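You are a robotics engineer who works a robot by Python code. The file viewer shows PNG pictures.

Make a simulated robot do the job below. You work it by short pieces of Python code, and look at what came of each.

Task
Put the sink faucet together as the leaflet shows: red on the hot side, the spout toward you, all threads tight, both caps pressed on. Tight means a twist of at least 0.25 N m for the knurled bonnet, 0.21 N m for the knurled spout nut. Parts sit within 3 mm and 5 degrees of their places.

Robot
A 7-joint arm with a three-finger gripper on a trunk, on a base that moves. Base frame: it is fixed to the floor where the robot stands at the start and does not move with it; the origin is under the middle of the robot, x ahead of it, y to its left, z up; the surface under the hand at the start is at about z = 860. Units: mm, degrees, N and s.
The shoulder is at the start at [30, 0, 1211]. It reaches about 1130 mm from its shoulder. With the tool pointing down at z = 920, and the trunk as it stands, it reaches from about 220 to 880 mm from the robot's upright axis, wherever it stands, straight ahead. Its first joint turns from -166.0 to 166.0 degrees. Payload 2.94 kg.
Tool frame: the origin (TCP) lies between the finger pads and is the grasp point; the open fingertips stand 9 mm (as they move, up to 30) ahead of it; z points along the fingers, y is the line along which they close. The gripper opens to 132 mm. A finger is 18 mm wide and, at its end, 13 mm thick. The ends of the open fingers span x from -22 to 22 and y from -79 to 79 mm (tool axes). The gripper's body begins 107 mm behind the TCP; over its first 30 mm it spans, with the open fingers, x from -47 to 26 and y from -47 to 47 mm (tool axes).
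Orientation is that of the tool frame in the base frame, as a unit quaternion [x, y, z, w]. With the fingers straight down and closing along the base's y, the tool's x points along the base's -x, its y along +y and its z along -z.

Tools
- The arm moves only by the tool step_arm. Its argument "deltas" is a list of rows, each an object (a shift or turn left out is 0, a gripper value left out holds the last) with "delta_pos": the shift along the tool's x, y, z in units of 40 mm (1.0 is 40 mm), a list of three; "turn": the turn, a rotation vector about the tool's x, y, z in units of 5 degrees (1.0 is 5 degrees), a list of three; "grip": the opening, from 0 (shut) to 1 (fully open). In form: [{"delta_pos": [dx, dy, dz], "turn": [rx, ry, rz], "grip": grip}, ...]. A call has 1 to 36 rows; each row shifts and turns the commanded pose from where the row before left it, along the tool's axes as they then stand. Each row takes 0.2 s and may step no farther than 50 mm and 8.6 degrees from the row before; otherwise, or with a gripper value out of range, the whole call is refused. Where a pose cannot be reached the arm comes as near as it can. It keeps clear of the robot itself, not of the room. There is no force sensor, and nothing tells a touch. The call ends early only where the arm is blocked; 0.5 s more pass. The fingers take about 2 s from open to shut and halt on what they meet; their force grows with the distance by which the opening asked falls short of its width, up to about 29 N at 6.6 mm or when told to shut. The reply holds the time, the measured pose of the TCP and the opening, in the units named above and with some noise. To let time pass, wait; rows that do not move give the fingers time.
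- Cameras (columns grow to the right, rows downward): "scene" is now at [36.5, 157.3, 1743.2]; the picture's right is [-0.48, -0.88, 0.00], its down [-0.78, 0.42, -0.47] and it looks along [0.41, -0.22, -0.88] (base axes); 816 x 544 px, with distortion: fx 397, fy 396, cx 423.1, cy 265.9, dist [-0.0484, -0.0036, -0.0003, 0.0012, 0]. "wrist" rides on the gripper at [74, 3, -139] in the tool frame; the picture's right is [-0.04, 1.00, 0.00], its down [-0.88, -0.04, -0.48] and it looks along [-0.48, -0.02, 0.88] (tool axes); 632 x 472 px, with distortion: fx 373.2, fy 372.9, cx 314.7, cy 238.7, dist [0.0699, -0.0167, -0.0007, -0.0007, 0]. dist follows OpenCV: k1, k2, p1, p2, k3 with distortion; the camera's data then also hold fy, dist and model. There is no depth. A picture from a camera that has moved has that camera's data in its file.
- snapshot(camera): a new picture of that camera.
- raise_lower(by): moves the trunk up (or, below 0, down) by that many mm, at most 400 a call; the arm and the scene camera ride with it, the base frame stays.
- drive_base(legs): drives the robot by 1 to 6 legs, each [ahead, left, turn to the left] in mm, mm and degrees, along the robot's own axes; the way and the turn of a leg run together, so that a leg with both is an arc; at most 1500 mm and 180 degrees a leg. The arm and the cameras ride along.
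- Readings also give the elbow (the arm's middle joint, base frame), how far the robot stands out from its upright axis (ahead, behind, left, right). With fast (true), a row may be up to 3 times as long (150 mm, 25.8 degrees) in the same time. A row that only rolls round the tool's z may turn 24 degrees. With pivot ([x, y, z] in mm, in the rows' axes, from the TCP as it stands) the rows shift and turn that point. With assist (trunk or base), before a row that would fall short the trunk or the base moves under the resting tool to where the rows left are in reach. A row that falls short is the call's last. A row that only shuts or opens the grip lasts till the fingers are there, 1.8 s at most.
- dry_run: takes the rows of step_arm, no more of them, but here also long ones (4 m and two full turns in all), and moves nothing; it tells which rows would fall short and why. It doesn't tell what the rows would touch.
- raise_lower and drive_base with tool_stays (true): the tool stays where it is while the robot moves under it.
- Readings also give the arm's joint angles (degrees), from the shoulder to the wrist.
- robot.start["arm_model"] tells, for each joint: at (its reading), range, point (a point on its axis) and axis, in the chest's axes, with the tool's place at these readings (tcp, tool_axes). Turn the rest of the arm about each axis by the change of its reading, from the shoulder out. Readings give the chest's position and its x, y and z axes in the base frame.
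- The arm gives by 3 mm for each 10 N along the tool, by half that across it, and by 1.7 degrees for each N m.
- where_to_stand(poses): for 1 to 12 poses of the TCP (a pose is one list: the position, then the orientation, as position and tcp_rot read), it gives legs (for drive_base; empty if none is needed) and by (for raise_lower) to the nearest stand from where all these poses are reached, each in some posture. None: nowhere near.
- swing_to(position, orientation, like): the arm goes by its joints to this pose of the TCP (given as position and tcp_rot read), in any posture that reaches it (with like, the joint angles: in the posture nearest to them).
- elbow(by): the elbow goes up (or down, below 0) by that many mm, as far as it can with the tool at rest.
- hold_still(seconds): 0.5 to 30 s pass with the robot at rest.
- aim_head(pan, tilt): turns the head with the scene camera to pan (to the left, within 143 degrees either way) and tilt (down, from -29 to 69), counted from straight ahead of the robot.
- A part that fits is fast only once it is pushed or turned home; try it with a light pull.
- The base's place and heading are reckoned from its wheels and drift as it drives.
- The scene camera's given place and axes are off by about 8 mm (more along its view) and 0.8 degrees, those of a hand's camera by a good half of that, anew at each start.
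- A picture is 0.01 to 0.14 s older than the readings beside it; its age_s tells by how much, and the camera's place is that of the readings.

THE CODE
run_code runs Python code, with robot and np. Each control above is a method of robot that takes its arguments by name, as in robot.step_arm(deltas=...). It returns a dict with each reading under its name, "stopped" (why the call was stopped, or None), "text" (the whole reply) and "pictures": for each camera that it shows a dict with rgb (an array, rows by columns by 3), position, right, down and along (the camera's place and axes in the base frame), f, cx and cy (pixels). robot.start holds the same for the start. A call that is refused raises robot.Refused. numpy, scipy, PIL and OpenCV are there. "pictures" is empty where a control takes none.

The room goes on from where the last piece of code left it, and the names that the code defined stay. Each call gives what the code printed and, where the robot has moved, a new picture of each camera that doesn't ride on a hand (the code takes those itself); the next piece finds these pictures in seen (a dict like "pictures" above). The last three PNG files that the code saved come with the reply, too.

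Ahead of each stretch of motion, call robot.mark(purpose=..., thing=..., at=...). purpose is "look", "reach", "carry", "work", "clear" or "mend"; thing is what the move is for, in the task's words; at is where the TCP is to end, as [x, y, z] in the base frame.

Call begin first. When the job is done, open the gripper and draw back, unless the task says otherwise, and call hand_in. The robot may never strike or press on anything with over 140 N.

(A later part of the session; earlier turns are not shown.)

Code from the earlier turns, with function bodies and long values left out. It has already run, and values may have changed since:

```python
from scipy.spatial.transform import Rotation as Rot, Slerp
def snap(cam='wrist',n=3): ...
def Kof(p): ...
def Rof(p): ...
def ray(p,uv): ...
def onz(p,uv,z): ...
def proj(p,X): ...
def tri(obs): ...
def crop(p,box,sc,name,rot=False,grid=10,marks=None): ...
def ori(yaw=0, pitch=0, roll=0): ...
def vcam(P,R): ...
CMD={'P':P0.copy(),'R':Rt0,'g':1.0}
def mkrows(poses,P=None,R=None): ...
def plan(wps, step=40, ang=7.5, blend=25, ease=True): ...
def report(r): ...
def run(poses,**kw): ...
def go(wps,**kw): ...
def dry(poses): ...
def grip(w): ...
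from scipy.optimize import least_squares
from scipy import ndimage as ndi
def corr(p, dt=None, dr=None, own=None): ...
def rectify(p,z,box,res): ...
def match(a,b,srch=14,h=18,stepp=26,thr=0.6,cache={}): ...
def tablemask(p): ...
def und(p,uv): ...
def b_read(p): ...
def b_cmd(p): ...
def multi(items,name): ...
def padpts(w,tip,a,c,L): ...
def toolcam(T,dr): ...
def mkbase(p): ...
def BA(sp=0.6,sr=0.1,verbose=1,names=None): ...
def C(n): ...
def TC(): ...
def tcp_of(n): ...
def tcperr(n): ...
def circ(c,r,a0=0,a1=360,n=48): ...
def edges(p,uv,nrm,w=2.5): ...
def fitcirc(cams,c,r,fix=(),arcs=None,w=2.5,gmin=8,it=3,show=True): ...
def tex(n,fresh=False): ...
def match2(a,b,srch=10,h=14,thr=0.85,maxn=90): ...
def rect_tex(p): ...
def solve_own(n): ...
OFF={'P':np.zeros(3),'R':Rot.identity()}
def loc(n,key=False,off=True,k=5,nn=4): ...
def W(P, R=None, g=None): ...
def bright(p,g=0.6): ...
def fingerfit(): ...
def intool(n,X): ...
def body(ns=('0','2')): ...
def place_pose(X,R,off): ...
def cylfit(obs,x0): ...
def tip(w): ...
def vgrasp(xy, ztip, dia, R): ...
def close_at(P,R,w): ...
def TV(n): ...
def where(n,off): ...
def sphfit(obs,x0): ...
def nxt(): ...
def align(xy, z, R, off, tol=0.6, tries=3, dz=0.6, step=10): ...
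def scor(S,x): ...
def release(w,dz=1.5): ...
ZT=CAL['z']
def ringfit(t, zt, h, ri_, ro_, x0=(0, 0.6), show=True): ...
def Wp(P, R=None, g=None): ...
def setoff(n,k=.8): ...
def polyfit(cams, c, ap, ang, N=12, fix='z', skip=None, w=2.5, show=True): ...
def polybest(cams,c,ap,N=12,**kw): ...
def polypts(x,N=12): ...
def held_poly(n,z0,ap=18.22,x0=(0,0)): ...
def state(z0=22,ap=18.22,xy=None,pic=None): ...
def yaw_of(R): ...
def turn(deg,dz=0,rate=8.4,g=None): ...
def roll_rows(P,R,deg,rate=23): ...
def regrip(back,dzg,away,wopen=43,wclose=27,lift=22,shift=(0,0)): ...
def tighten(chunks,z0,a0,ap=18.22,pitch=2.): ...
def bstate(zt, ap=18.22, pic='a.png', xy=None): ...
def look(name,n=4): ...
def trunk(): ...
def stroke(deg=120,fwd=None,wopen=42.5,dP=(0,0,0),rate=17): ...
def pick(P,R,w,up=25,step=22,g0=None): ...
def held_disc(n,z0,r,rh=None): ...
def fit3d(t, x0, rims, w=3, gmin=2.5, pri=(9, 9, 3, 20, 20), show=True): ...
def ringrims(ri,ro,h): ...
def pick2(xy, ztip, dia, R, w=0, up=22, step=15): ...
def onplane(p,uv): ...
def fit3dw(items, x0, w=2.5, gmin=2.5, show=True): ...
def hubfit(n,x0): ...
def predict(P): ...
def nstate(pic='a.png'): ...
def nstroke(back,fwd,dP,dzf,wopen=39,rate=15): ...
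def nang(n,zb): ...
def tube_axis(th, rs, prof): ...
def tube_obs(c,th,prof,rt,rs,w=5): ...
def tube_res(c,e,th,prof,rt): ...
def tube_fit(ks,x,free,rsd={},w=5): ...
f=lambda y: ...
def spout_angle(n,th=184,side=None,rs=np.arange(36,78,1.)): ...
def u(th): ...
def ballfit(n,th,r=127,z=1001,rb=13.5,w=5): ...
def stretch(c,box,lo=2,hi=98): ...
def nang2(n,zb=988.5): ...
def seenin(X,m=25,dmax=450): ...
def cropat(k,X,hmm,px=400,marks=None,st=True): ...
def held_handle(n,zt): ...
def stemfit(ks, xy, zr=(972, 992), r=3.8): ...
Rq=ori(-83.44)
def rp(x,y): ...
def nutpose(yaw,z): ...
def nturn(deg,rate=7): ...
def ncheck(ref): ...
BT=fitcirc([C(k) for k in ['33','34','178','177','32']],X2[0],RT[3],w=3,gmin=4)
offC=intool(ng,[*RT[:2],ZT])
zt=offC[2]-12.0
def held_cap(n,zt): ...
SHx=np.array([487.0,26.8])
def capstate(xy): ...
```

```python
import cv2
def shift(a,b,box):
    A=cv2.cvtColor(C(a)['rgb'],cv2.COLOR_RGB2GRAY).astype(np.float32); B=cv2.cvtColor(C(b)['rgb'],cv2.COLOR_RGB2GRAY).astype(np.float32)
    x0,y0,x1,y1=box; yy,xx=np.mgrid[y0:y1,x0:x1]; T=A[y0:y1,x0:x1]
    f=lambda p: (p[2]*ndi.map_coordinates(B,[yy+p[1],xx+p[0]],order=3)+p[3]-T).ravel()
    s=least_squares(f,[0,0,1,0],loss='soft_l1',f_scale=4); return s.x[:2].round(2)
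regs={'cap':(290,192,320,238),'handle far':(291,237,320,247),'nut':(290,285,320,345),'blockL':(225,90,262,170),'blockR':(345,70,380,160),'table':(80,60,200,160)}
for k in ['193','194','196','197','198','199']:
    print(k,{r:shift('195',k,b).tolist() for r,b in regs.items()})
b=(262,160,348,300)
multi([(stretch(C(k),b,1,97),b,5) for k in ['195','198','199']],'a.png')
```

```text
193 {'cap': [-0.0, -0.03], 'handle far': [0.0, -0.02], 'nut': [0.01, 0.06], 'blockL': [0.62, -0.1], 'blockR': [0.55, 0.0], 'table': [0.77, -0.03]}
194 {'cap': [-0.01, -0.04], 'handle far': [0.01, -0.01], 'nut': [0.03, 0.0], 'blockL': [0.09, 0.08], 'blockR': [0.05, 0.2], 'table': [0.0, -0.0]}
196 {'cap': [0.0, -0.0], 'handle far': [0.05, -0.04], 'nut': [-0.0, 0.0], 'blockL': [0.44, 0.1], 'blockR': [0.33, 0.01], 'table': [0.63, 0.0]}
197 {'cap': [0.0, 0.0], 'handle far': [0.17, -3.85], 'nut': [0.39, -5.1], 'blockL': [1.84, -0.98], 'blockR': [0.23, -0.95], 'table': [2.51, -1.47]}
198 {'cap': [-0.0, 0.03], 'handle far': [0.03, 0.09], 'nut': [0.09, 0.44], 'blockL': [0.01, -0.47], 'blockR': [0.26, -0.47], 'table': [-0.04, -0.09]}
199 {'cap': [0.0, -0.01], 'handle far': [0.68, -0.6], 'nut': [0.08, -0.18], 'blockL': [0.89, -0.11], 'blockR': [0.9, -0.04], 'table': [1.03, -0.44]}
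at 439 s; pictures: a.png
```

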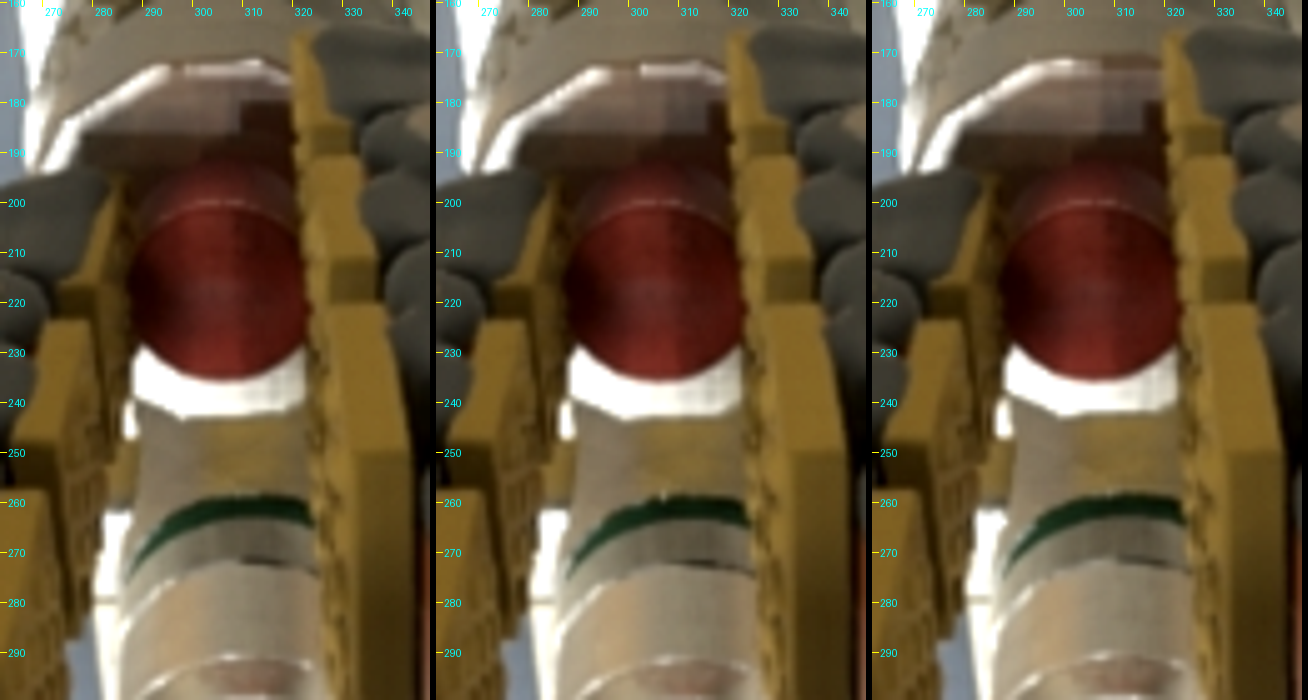

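```python
P=CMD['P']+[0,.3,-12.4]
run(plan([(P,None,None)],step=3)+[(P,CMD['R'],None)]*3)
n=capstate(SHx); vP=n
print({r:shift('195',n,b).tolist() for r,b in regs.items()})
```

```text
t 440.4 pos [ 486.6   26.8 1017.3] err [ 1.43 -1.69 16.99] rerr [0.22, -0.17, -0.51] w 16.6 J [-3.2, 0.9, 36.5, 105.3, 0.2, 37.1, 86.8]  
view 200 fit (326, np.float64(0.28)) own [ 0.32 -0.24 -0.24 -0.02 -0.11  0.07] TCP [ 486.74   26.84 1016.59] tcp-cmd [ 1.57 -1.65 16.27] [ 0.16 -0.25 -0.44]
circle [ 0.1   0.72 18.75  9.03] n [39] med 0.07
   bottom [487.6   27.26 985.84] [0.6  0.46] slip 0.38
{'cap': [0.0, 0.29], 'handle far': [-0.39, 0.44], 'nut': [-0.05, 1.55], 'blockL': [-0.17, 0.27], 'blockR': [0.06, 0.93], 'table': [-0.15, 0.62]}
at 440 s; pictures: scene, a.png
```

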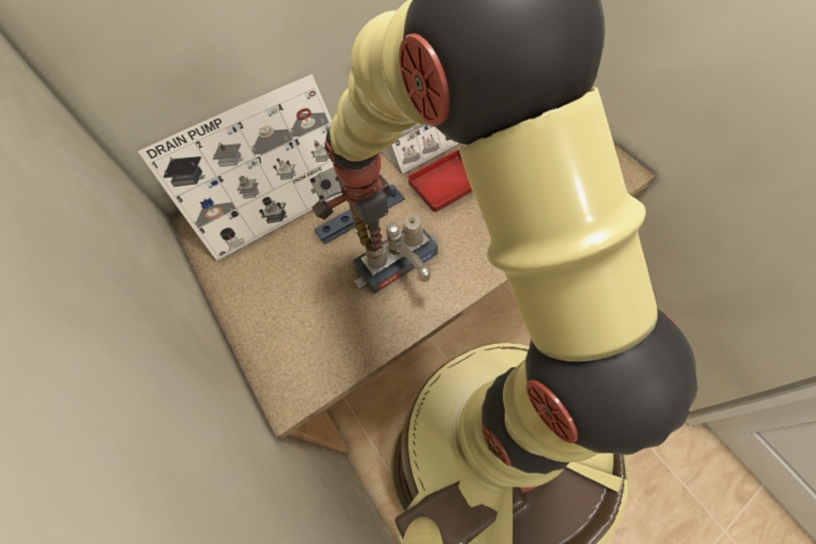

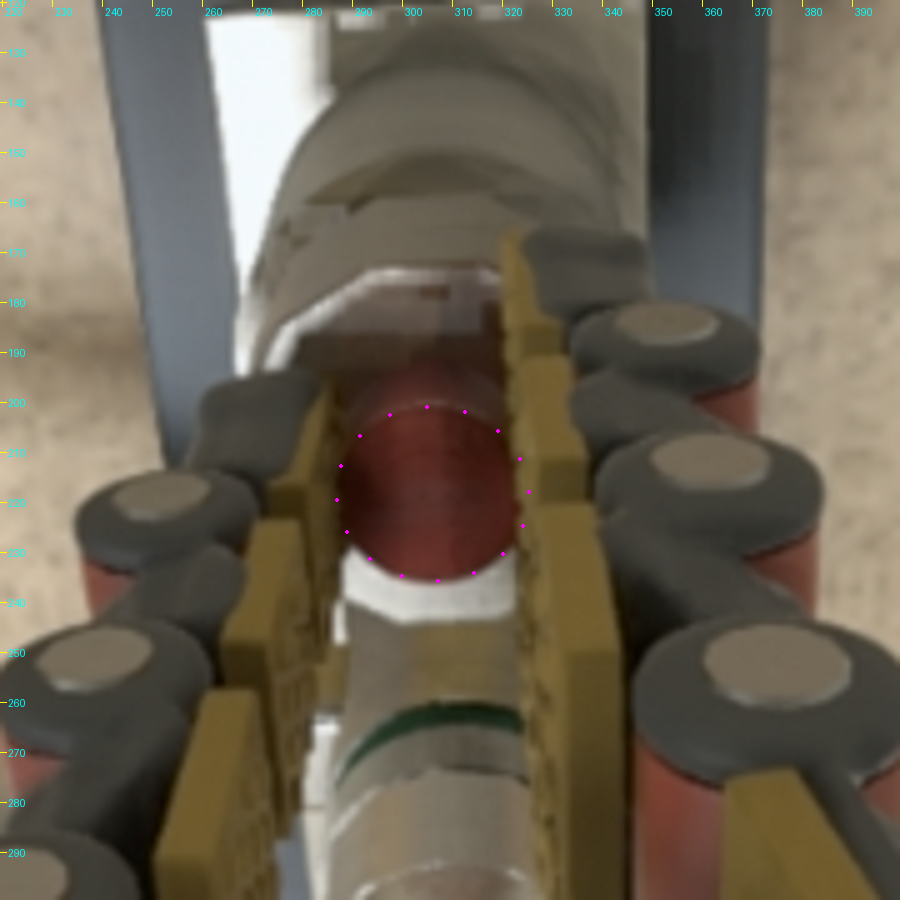

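```python
go([(CMD['P']+[0,0,12.6],None,None)],step=3.2)
n=capstate(SHx)
print({r:shift(vP,n,b).tolist() for r,b in regs.items()})
```

```text
t 441.9 pos [ 486.1   27.7 1018.3] err [ 0.93 -0.79  5.39] rerr [0.22, -0.17, -0.51] w 16.6 J [-3.3, 0.2, 36.4, 105.9, 0.2, 37.2, 86.9]  
view 201 fit (323, np.float64(0.27)) own [ 0.68  0.23 -0.32 -0.07  0.03  0.02] TCP [ 486.53   27.07 1018.28] tcp-cmd [ 1.37 -1.42  5.37] [ 0.14 -0.12 -0.43]
circle [ 0.08  0.75 18.75  9.02] n [40] med 0.08
   bottom [487.32  27.49 987.53] [0.32 0.69] slip 0.43
{'cap': [0.0, -0.01], 'handle far': [0.0, 0.0], 'nut': [0.18, -1.64], 'blockL': [1.11, -0.05], 'blockR': [0.36, -0.11], 'table': [1.62, -0.35]}
at 442 s; pictures: scene, a.png
```

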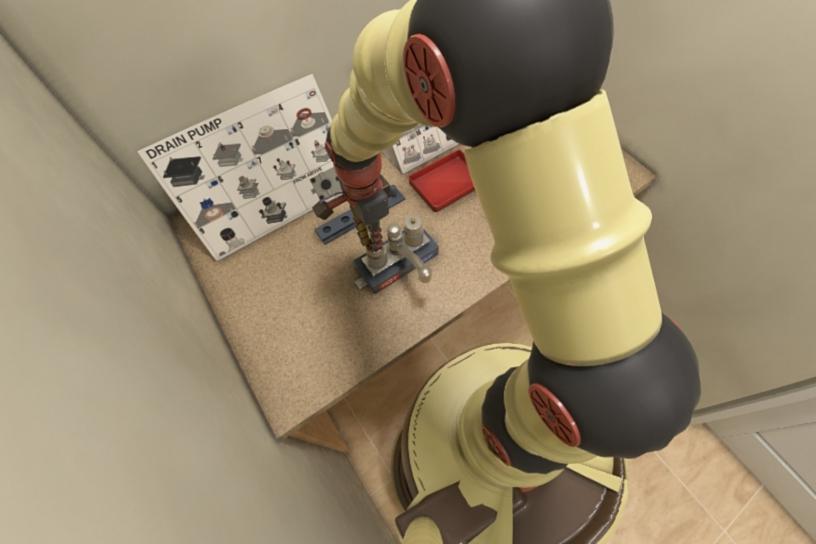

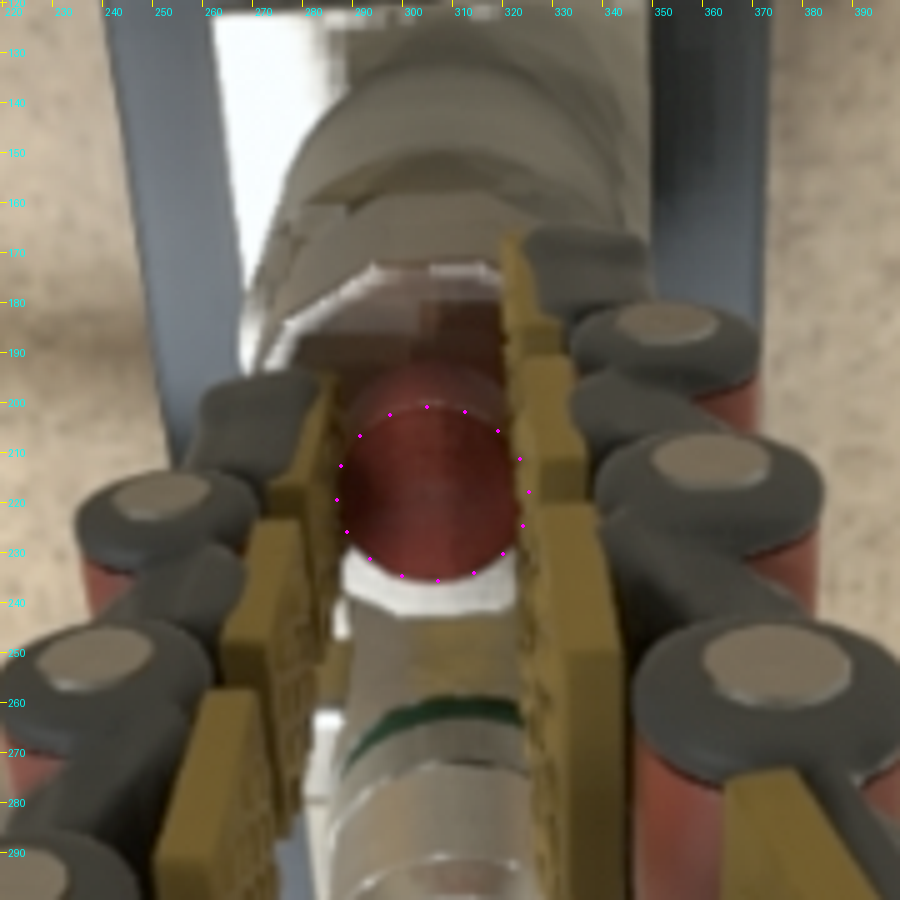

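```python
robot.mark(purpose='mend',thing='red cap',at=[float(v) for v in place_pose([*SHx,986.2],Rq,offC)])
offC[2]-=.4; zt-=.4; x=held_cap(n,zt); offC[:2]=x[:2]
OFF['P']=np.array([1.1,-1.6,5.4]); OFF['R']=Rot.from_rotvec([.05,-.05,-.13],degrees=True)
go([W(place_pose([*SHx,999],Rq,offC),Rq)],step=5)
n=capstate(SHx)
```

```text
circle [ 0.27  0.77 18.35  9.  ] n [40] med 0.08
t 443.0 pos [ 486.4   27.3 1029.2] err [ 1.24 -0.75  5.25] rerr [0.22, -0.2, -0.53] w 16.6 J [-3.2, -0.6, 35.7, 106.0, 0.3, 38.6, 86.8]  
view 202 fit (329, np.float64(0.25)) own [ 0.46 -0.17 -0.01  0.01 -0.06  0.06] TCP [ 486.72   27.39 1029.17] tcp-cmd [ 1.56 -0.66  5.22] [ 0.19 -0.16 -0.45]
circle [ 0.31  0.75 18.35  8.93] n [40] med 0.13
   bottom [487.52  27.82 998.82] [0.52 1.02] slip -0.1
at 443 s; pictures: scene, a.png
```

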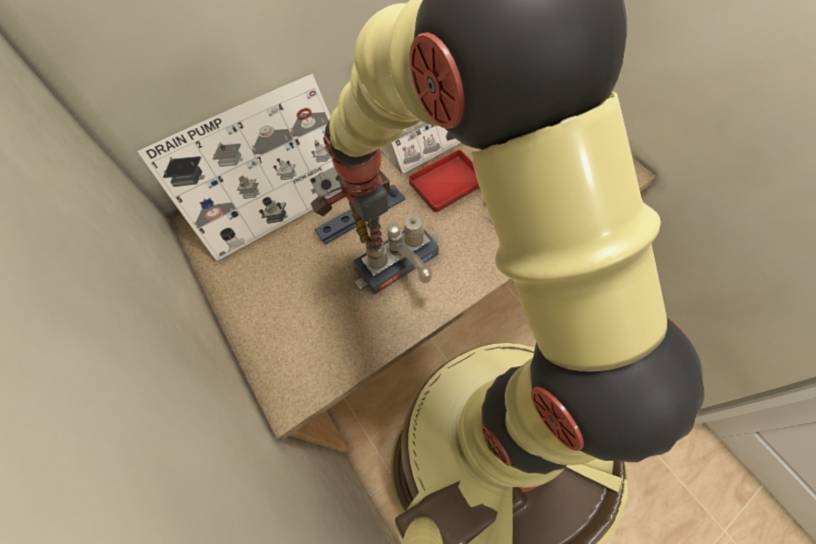

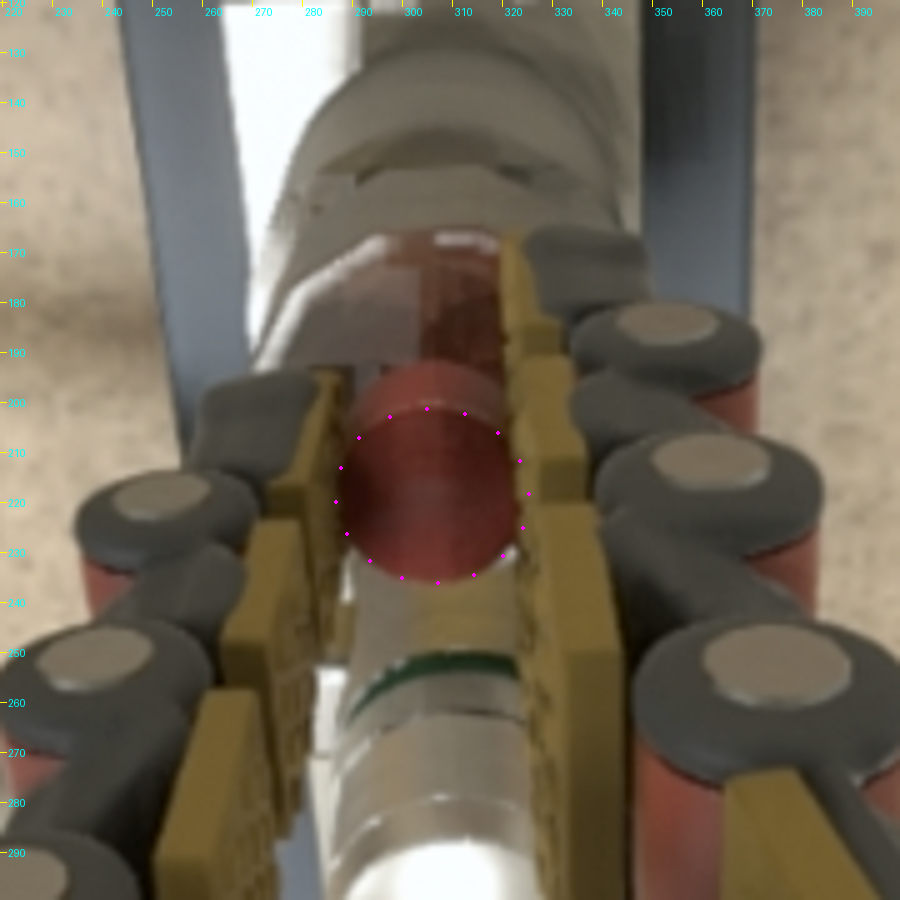

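```python
OFF['P']=np.array([1.35,-1.2,5.3])
go([W(place_pose([*SHx,997],Rq,offC),Rq),W(place_pose([*SHx,990],Rq,offC),Rq),W(place_pose([*SHx,984.6],Rq,offC),Rq)],step=2.6)
n=capstate(SHx); vP=n
print({r:shift('195',n,b).tolist() for r,b in regs.items()})
```

```text
t 444.6 pos [ 487.2   27.7 1018. ] err [2.29 0.05 8.35] rerr [0.23, -0.36, -0.37] w 16.6 J [-3.1, 0.3, 36.5, 105.9, 0.4, 36.8, 86.5]  
view 203 fit (327, np.float64(0.27)) own [-0.44 -0.29 -0.49  0.01 -0.05 -0.06] TCP [ 486.47   26.46 1017.13] tcp-cmd [ 1.55 -1.18  7.48] [ 0.25 -0.4  -0.44]
circle [ 0.27  0.76 18.35  9.  ] n [39] med 0.1
   bottom [487.39  26.92 986.79] [0.39 0.12] slip -0.01
{'cap': [-0.02, 0.33], 'handle far': [0.06, 0.02], 'nut': [0.07, 0.57], 'blockL': [-0.0, 0.3], 'blockR': [0.1, 0.24], 'table': [-0.08, 0.35]}
at 445 s; pictures: scene, a.png
```

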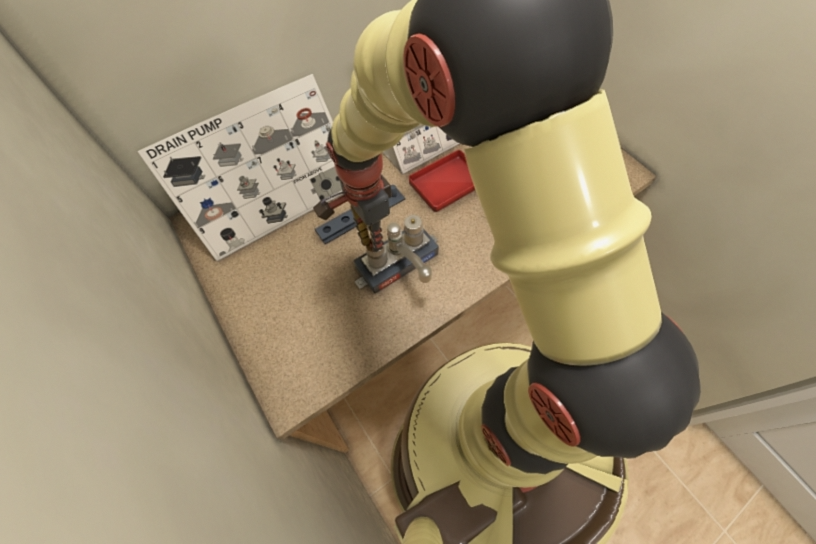

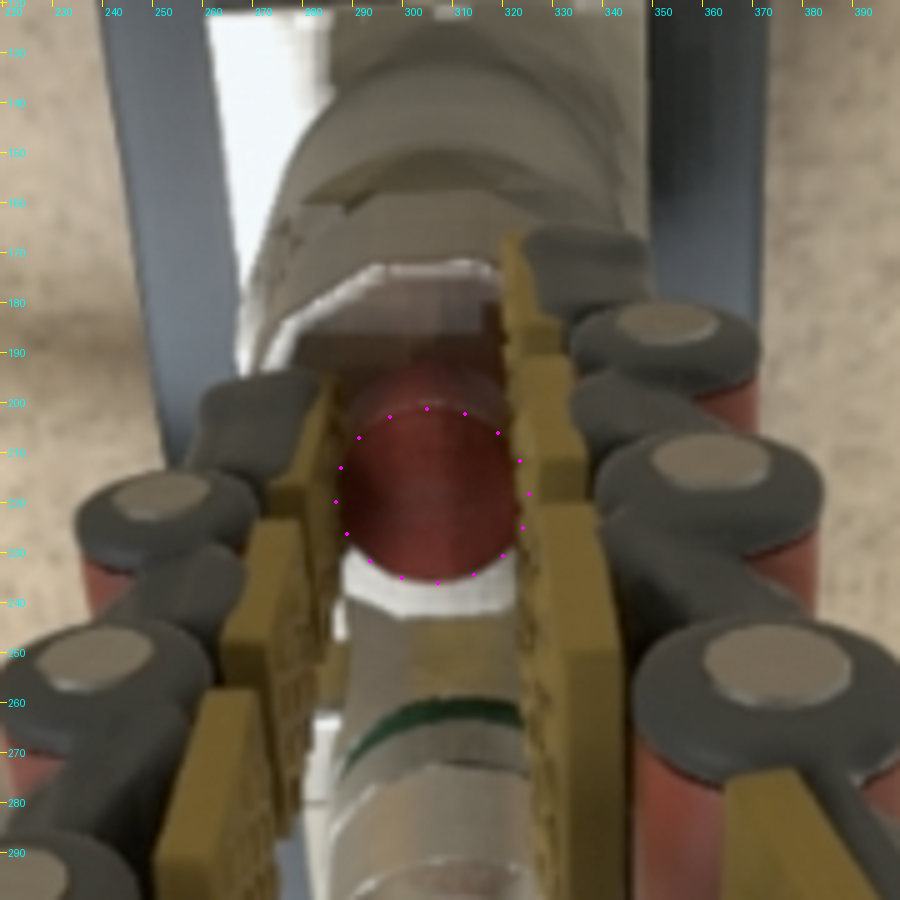

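```python
robot.mark(purpose='work',thing='red cap',at=[float(v) for v in place_pose([*SHx,986.8],Rq,offC)])
P=CMD['P']+[0,0,-7.2]
run(plan([(P,None,None)],step=2.5)+[(P,CMD['R'],None)]*2)
n=capstate(SHx); print({r:shift(vP,n,b).tolist() for r,b in regs.items()})
go([(CMD['P']+[0,0,10.8],None,None)],step=3)
n=capstate(SHx); print({r:shift(vP,n,b).tolist() for r,b in regs.items()})
```

```text
t 445.9 pos [ 487.4   27.7 1018. ] err [ 2.49  0.05 15.55] rerr [0.39, -0.35, -0.53] w 16.6 J [-3.0, 0.7, 36.4, 105.5, 0.5, 37.0, 86.4]  
view 204 fit (327, np.float64(0.28)) own [-0.49 -0.19 -0.61 -0.04 -0.03  0.03] TCP [ 486.67   26.41 1017.11] tcp-cmd [ 1.75 -1.23 14.66] [ 0.29 -0.35 -0.44]
circle [ 0.28  0.72 18.35  9.  ] n [39] med 0.09
   bottom [487.57  26.89 986.77] [0.57 0.09] slip -0.02
{'cap': [-0.01, -0.0], 'handle far': [-0.15, -0.0], 'nut': [-0.07, -0.02], 'blockL': [-0.12, 0.35], 'blockR': [-0.11, -0.07], 'table': [0.02, -0.19]}
t 447.0 pos [ 487.5   27.7 1018. ] err [2.59 0.05 4.75] rerr [0.3, -0.12, -0.37] w 16.6 J [-3.0, 0.3, 36.4, 105.9, 0.5, 37.1, 86.4]  
view 205 fit (324, np.float64(0.27)) own [-0.47 -0.54 -0.35 -0.07 -0.03 -0.07] TCP [ 486.72   26.4  1017.13] tcp-cmd [ 1.81 -1.24  3.88] [ 0.28 -0.2  -0.43]
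circle [ 0.27  0.78 18.35  9.  ] n [39] med 0.1
   bottom [487.54  26.87 986.78] [0.54 0.07] slip -0.01
{'cap': [-0.01, -0.0], 'handle far': [-0.01, -0.06], 'nut': [-0.06, -0.07], 'blockL': [0.23, -0.24], 'blockR': [0.14, 0.1], 'table': [0.55, -0.17]}
at 447 s; pictures: scene, a.png
```

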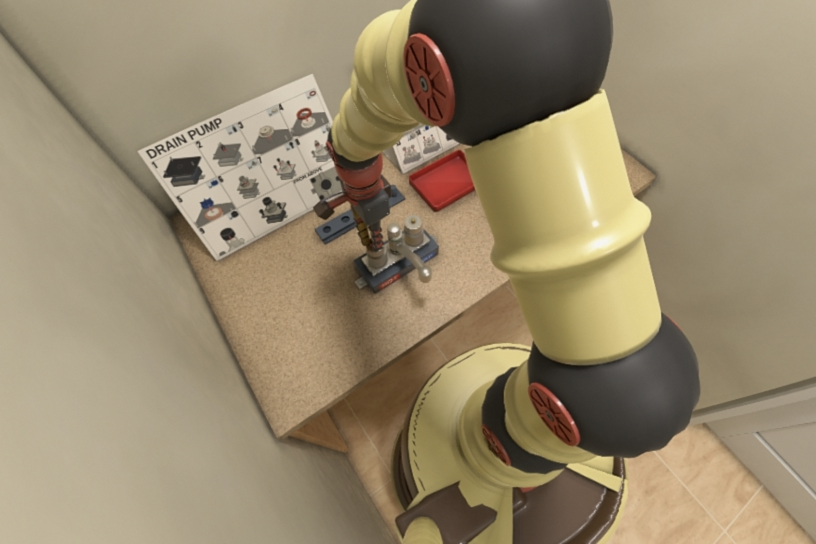

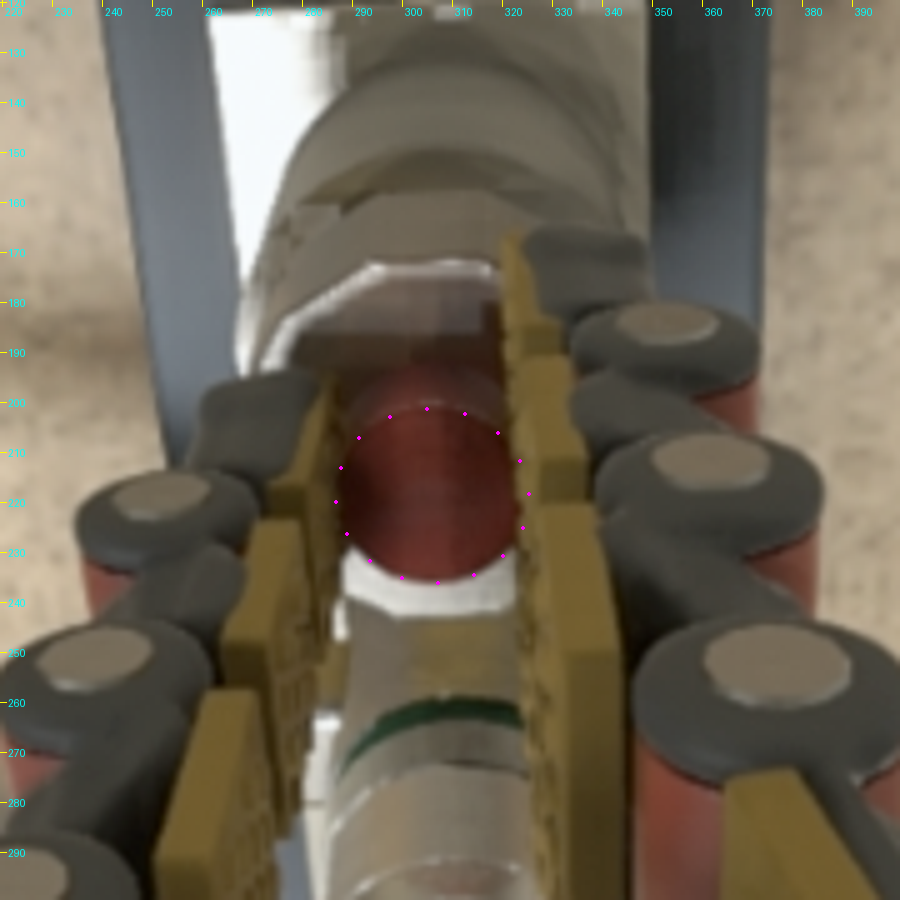

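```python
Xl=tri([(C('1'),(284,103)),(C('23'),rp(5,412))]); print(Xl)
print(seenin(Xl[0],m=5,dmax=520))
Xr=onplane if 0 else None
its=[]
for k in ['23','176','177','1']:
    its.append(cropat(k,Xl[0]+[-4,22,-10],50,px=520,st=False))
multi(its[:2],'a.png'); multi(its[2:],'b.png')
```

```text
(array([ 794.86, -388.75,  929.71]), [array([-0. , -0.2]), array([0.6, 0.2])])
[(156, '178', [597.0, 293.0], [686.0, -342.0, 1031.0]), (158, '177', [595.0, 291.0], [685.0, -342.0, 1033.0]), (189, '176', [529.0, 229.0], [685.0, -343.0, 1076.0]), (461, '1', [284.0, 103.0], [465.0, -389.0, 1252.0])]
at 447 s; pictures: a.png, b.png
```

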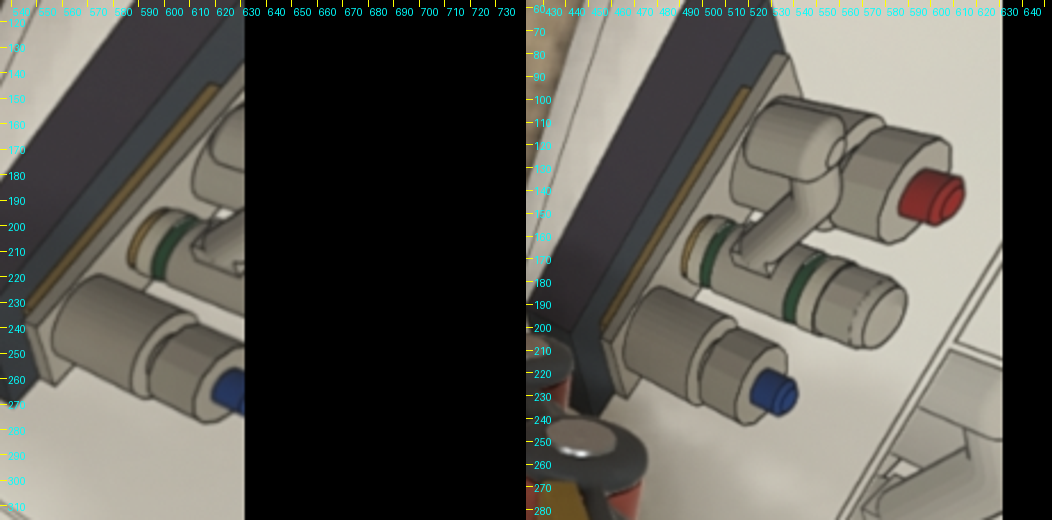

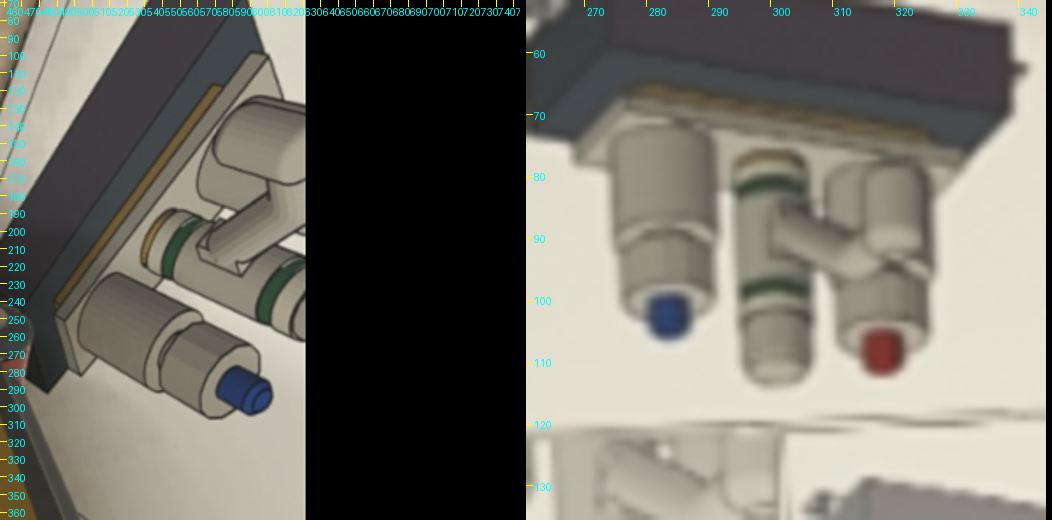

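```python
robot.mark(purpose='clear',thing='red cap',at=[487.,26.5,1052.])
P0=CMD['P']+[0,0,1.5]*np.array([0,0,-1])
run([(P0,CMD['R'],None),(P0,CMD['R'],31/132)])
go([(P0+[0,0,36],None,None)],step=18)
n=nxt(); loc(n); vE=n; xr=fitcirc([C(n)],[*SHx,998.7],8.9,fix='z',w=3,gmin=3)
Rb=ori(0)
Pg=vgrasp(BT[:2],ZT+1.8,17.6,Rb)
robot.mark(purpose='reach',thing='blue cap',at=[float(v) for v in Pg])
pl=plan([(P0+[22,-40,52],ori(-78),None),Wp([600,-400,1060],ori(-22)),Wp([Pg[0]-2,Pg[1]+8,1010],Rb),Wp(Pg+[0,0,36],Rb)],step=42,blend=55)
for p in pl: print(p[0],round(yaw_of(p[1])))
dry(pl); run(pl)
n=nxt(); loc(n)
x=fitcirc([C(n)],BT[:3],8.81,fix='z',w=3,gmin=4)
multi([(C(vE),(200,100,420,380),2.7),(C(n),(200,100,420,380),2.7,proj(C(n),circ(x[:3],x[3],0,360,16)))],'a.png')
```

```text
t 448.1 pos [ 486.1   25.8 1016.5] err [ 1.19 -1.85  4.75] rerr [0.3, -0.12, -0.37] w 31.3 J [-3.0, 0.3, 36.4, 105.8, 0.4, 37.1, 86.4]  
t 449.0 pos [ 486.3   26.2 1052.2] err [ 1.39 -1.45  4.45] rerr [0.3, -0.12, -0.37] w 31.3 J [-3.0, -2.2, 34.2, 106.2, 0.4, 41.5, 86.5]  
view 206 fit (346, np.float64(0.26)) own [ 0.05 -0.4   0.46 -0.02 -0.03 -0.05] TCP [ 486.35   25.86 1053.09] tcp-cmd [ 1.44 -1.79  5.35] [ 0.27 -0.2  -0.45]
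circle [487.32  26.7  998.7    8.88] n [53] med 0.11
[ 494.05   11.03 1054.4 ] -81
[ 509.45  -24.1  1063.1 ] -76
[ 519.07  -63.02 1062.65] -71
[ 528.45 -102.1  1061.79] -65
[ 537.83 -141.17 1060.94] -59
[ 547.2  -180.25 1060.09] -54
[ 556.58 -219.33 1059.24] -48
[ 565.96 -258.41 1058.39] -42
[ 575.33 -297.48 1057.54] -37
[ 584.71 -336.56 1056.69] -31
[ 593.45 -375.49 1054.39] -25
[ 600.3  -413.96 1047.73] -19
[ 605.21 -451.98 1036.64] -14
[ 609.29 -489.8  1023.66] -8
[ 613.14 -524.94 1008.55] -2
[ 615.54 -543.92  980.62] 0
[ 616.69 -548.75  941.46] 0
[ 617.22 -550.63  921.46] 0
every row is in reach
t 453.8 pos [ 614.  -554.3  922.5] err [-3.22 -3.67  1.04] rerr [0.23, -0.11, -0.57] w 31.3 J [43.7, 57.8, 15.6, 44.9, 0.3, 61.5, -43.3]  
view 207 fit (366, np.float64(0.42)) own [-0.16 -1.02  0.29  0.03 -0.06 -0.02] TCP [ 614.1  -555.32  922.85] tcp-cmd [-3.13 -4.68  1.39] [ 0.27 -0.11 -0.61]
circle [ 617.32 -553.24  870.97    8.92] n [56] med 0.15
at 454 s; pictures: scene, a.png
```

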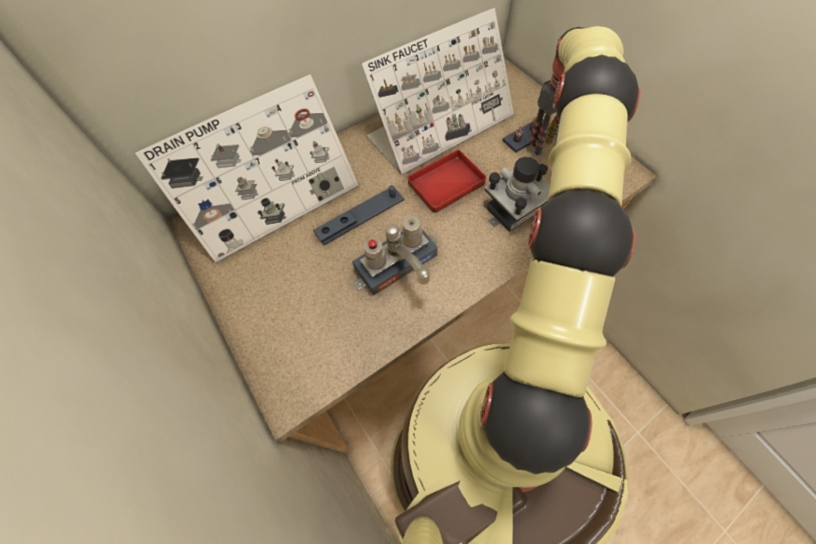

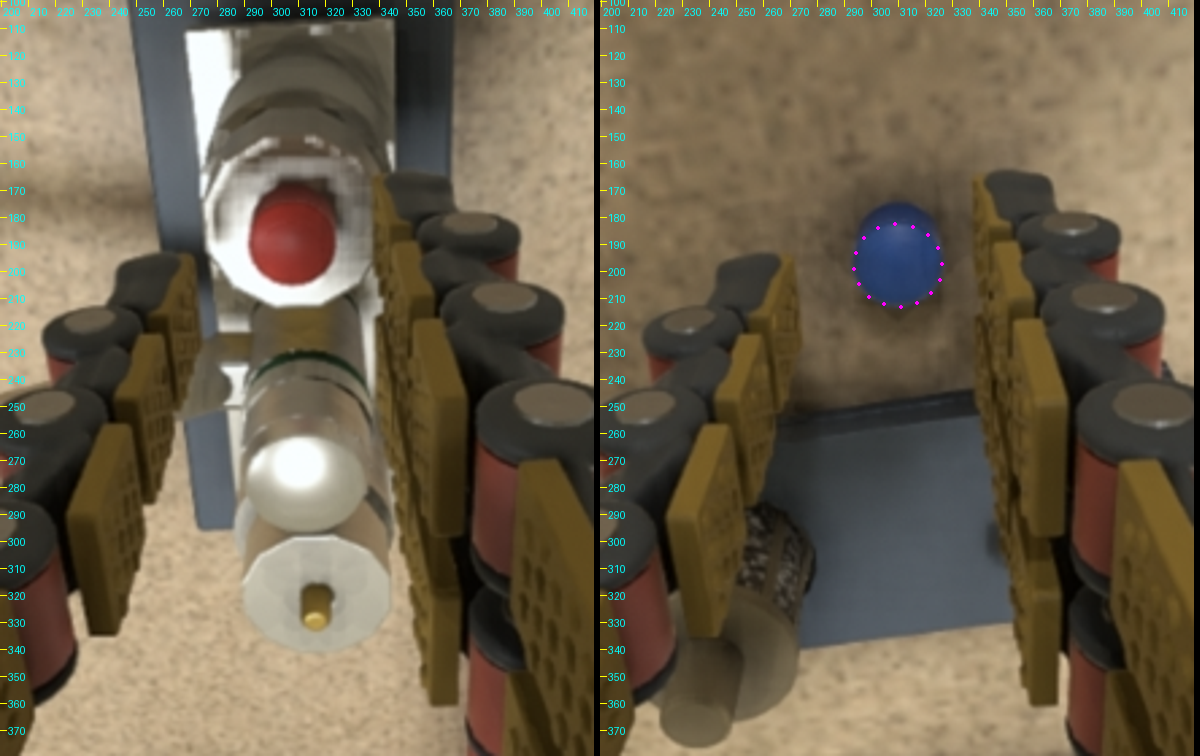

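```python
setoff(n,1); BXY=np.array([617.25,-553.25]); ng=pick2(BXY,ZT+2.0,17.6,Rb,up=18)
offC=intool(ng,[*BXY,ZT]); print('off',offC); zt=offC[2]-12.0
x=held_cap(ng,zt); offC[:2]=x[:2]
crop(bright(C(ng),.8),(220,120,400,300),5,'a.png',marks=proj(TV(ng),circ([*offC[:2],zt],8.9,0,360,16)))
```

```text
t 455.1 pos [ 618.1 -551.4  892.5] err [-2.28 -2.35  3.02] rerr [0.31, -0.15, -0.76] w 31.3 J [43.4, 60.3, 15.9, 43.8, 0.4, 59.9, -43.0]  
view 208 fit (340, np.float64(0.55)) own [-0.5  -1.11  0.22 -0.02 -0.03 -0.04] TCP [ 618.08 -552.74  892.56] tcp-cmd [-2.29 -3.69  3.08] [ 0.39 -0.13 -0.78]
   to go [-0.83 -0.99 -2.4 ]
t 456.5 pos [ 617.7 -554.   888.9] err [-1.8  -3.97  1.8 ] rerr [0.46, -0.15, -0.23] w 16.3 J [43.5, 60.6, 15.8, 43.6, 0.4, 59.9, -43.6]  
view 209 fit (340, np.float64(0.45)) own [-0.13 -0.18 -0.26 -0.    0.05 -0.1 ] TCP [ 616.96 -554.07  889.42] tcp-cmd [-2.55 -4.04  2.32] [ 0.47 -0.05 -0.33]
off [-0.28  0.63 30.51]
circle [-0.53  0.64 18.51  9.  ] n [40] med 0.26
at 457 s; pictures: scene, a.png
```

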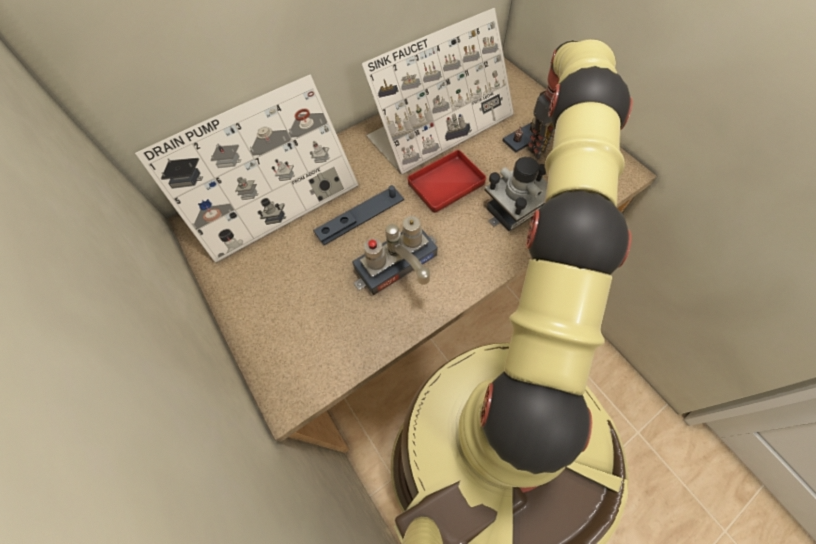

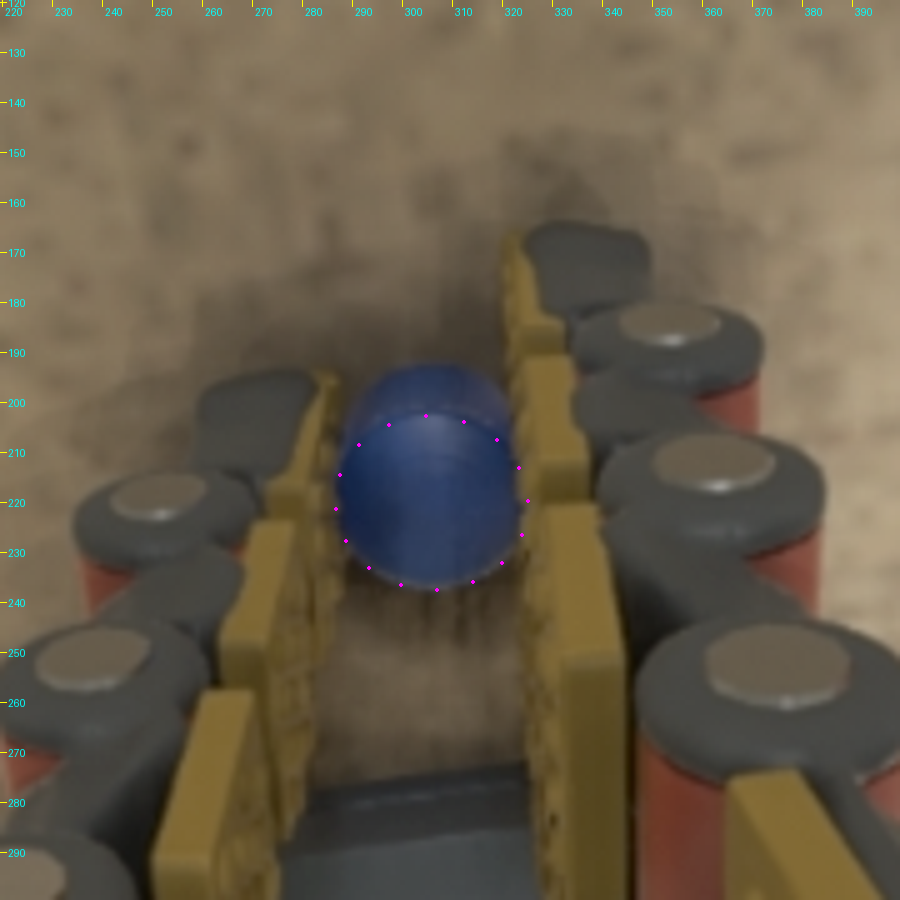

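```python
TC_=np.array([498.9,-74.4])
Pt=place_pose([*TC_,1002],Rq,offC)
robot.mark(purpose='carry',thing='blue cap',at=[float(v) for v in place_pose([*TC_,986.8],Rq,offC)])
P0=CMD['P'].copy()
pl=plan([(P0+[0,0,6],None,None)],step=6,ease=False)
sv=dict(CMD); CMD['P']=pl[-1][0]
pl+=plan([(P0+[-2,8,110],None,None),Wp([603,-400,1062],ori(-24)),Wp([Pt[0]+5,Pt[1]-12,1062],Rq),Wp(Pt,Rq)],step=38,blend=50)
CMD.update(sv)
for p in pl: print(p[0],round(yaw_of(p[1])))
dry(pl)
run(pl); n=nxt(); loc(n)
x=held_cap(n,zt); offC[:2]=x[:2]; print(where(n,offC),where(n,offC)[:2]-TC_)
crop(bright(C(n),.8),(220,120,400,300),5,'a.png',marks=proj(TV(n),circ(x[:3],x[3],0,360,16)))
```

```text
[ 619.5  -550.03  893.1 ] 0
[ 619.15 -548.62  911.39] 0
[ 618.45 -545.81  947.96] 0
[ 617.33 -537.72  980.73] 0
[ 615.27 -517.6  1004.82] -3
[ 612.32 -486.3  1020.82] -9
[ 609.19 -452.67 1035.14] -15
[ 605.34 -418.91 1048.17] -20
[ 598.66 -384.7  1056.16] -26
[ 589.04 -350.   1058.88] -33
[ 577.86 -315.05 1058.83] -40
[ 566.69 -280.1  1058.78] -46
[ 555.52 -245.16 1058.73] -53
[ 544.34 -210.21 1058.68] -59
[ 533.17 -175.26 1058.63] -66
[ 522.   -140.31 1058.58] -73
[ 510.82 -105.36 1058.52] -79
[ 501.71  -78.52 1045.73] -83
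[ 498.82  -71.72 1028.94] -83
every row is in reach
t 461.5 pos [ 499.6  -73.8 1032.5] err [ 0.78 -2.08  3.56] rerr [0.32, 0.02, -0.24] w 16.3 J [9.1, 1.3, 35.2, 103.1, 0.5, 40.1, 74.1]  
view 210 fit (271, np.float64(0.24)) own [ 0.    0.37 -0.84  0.01 -0.06  0.07] TCP [ 500.2   -72.94 1032.85] tcp-cmd [ 1.37 -1.22  3.91] [ 0.29 -0.12 -0.2 ]
circle [-0.04  0.68 18.51  8.98] n [39] med 0.07
[ 500.94  -72.76 1002.35] [2.04 1.64]
at 461 s; pictures: scene, a.png
```

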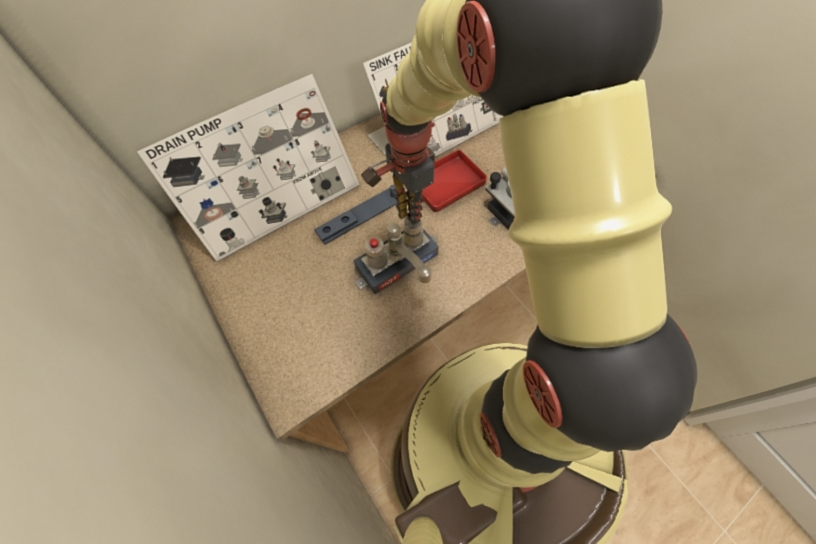

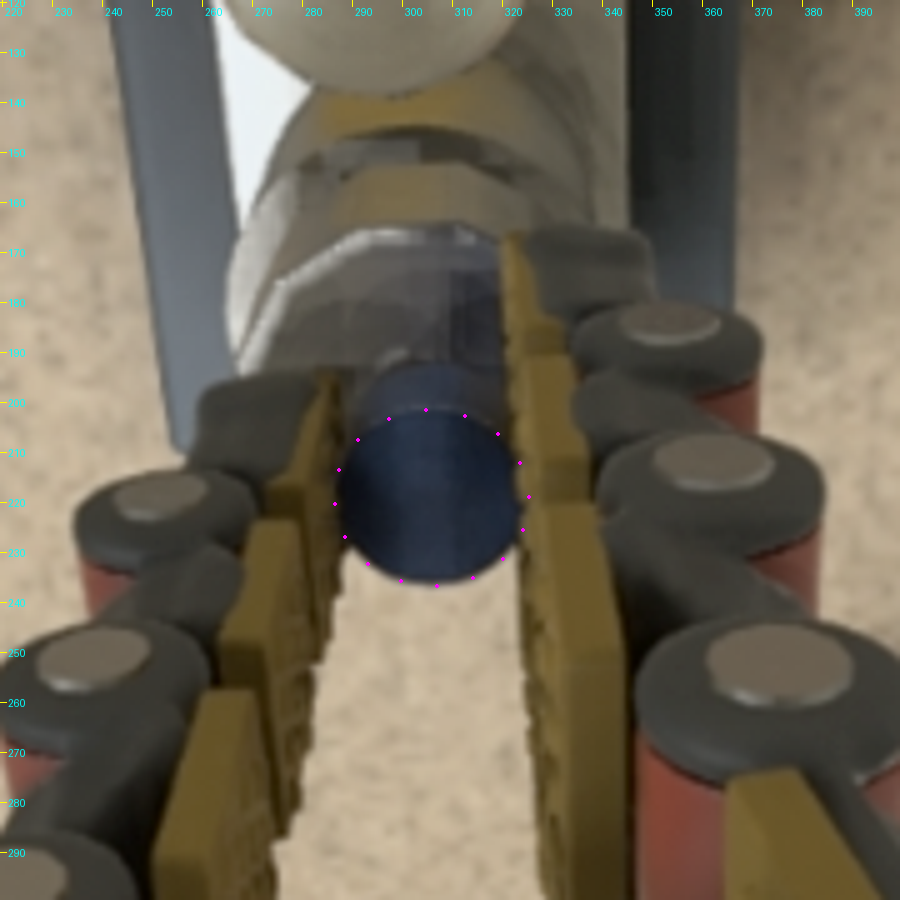

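```python
TC_=np.array([498.85,-74.25]); setoff(n,.85)
n,ok=align(TC_,998,Rq,offC,tol=.9,tries=2,dz=.4,step=4)
if ok:
    d=TC_-where(n,offC)[:2]
    go([(CMD['P']+[d[0]*.5,d[1]*.5,-5],None,None)],step=2.5)
    n=capstate(TC_)
```

```text
t 462.8 pos [ 498.5  -73.6 1029.8] err [ 1.52 -0.63  5.17] rerr [0.33, -0.1, -0.14] w 16.3 J [9.2, 1.3, 35.5, 103.4, 0.5, 39.5, 74.0]  
view 211 fit (277, np.float64(0.27)) own [-0.24  0.2  -0.32  0.02 -0.08 -0.03] TCP [ 497.99  -73.76 1029.02] tcp-cmd [ 1.01 -0.79  4.39] [ 0.33 -0.17 -0.24]
   end [498.74 -73.6  998.52] miss [-0.11  0.65]
t 463.9 pos [ 497.6  -74.4 1025.5] err [ 0.56 -1.1   5.87] rerr [0.42, -0.18, -0.14] w 16.3 J [9.4, 1.6, 35.8, 103.5, 0.6, 38.8, 73.8]  
view 212 fit (280, np.float64(0.29)) own [-0.29  0.11 -1.56 -0.01 -0.06 -0.04] TCP [ 497.46  -74.39 1023.61] tcp-cmd [ 0.42 -1.09  3.98] [ 0.36 -0.22 -0.25]
circle [-0.01  0.74 18.51  8.95] n [34] med 0.13
   bottom [498.23 -74.21 993.1 ] [-0.62  0.04] slip -0.08
at 464 s; pictures: scene, a.png
```

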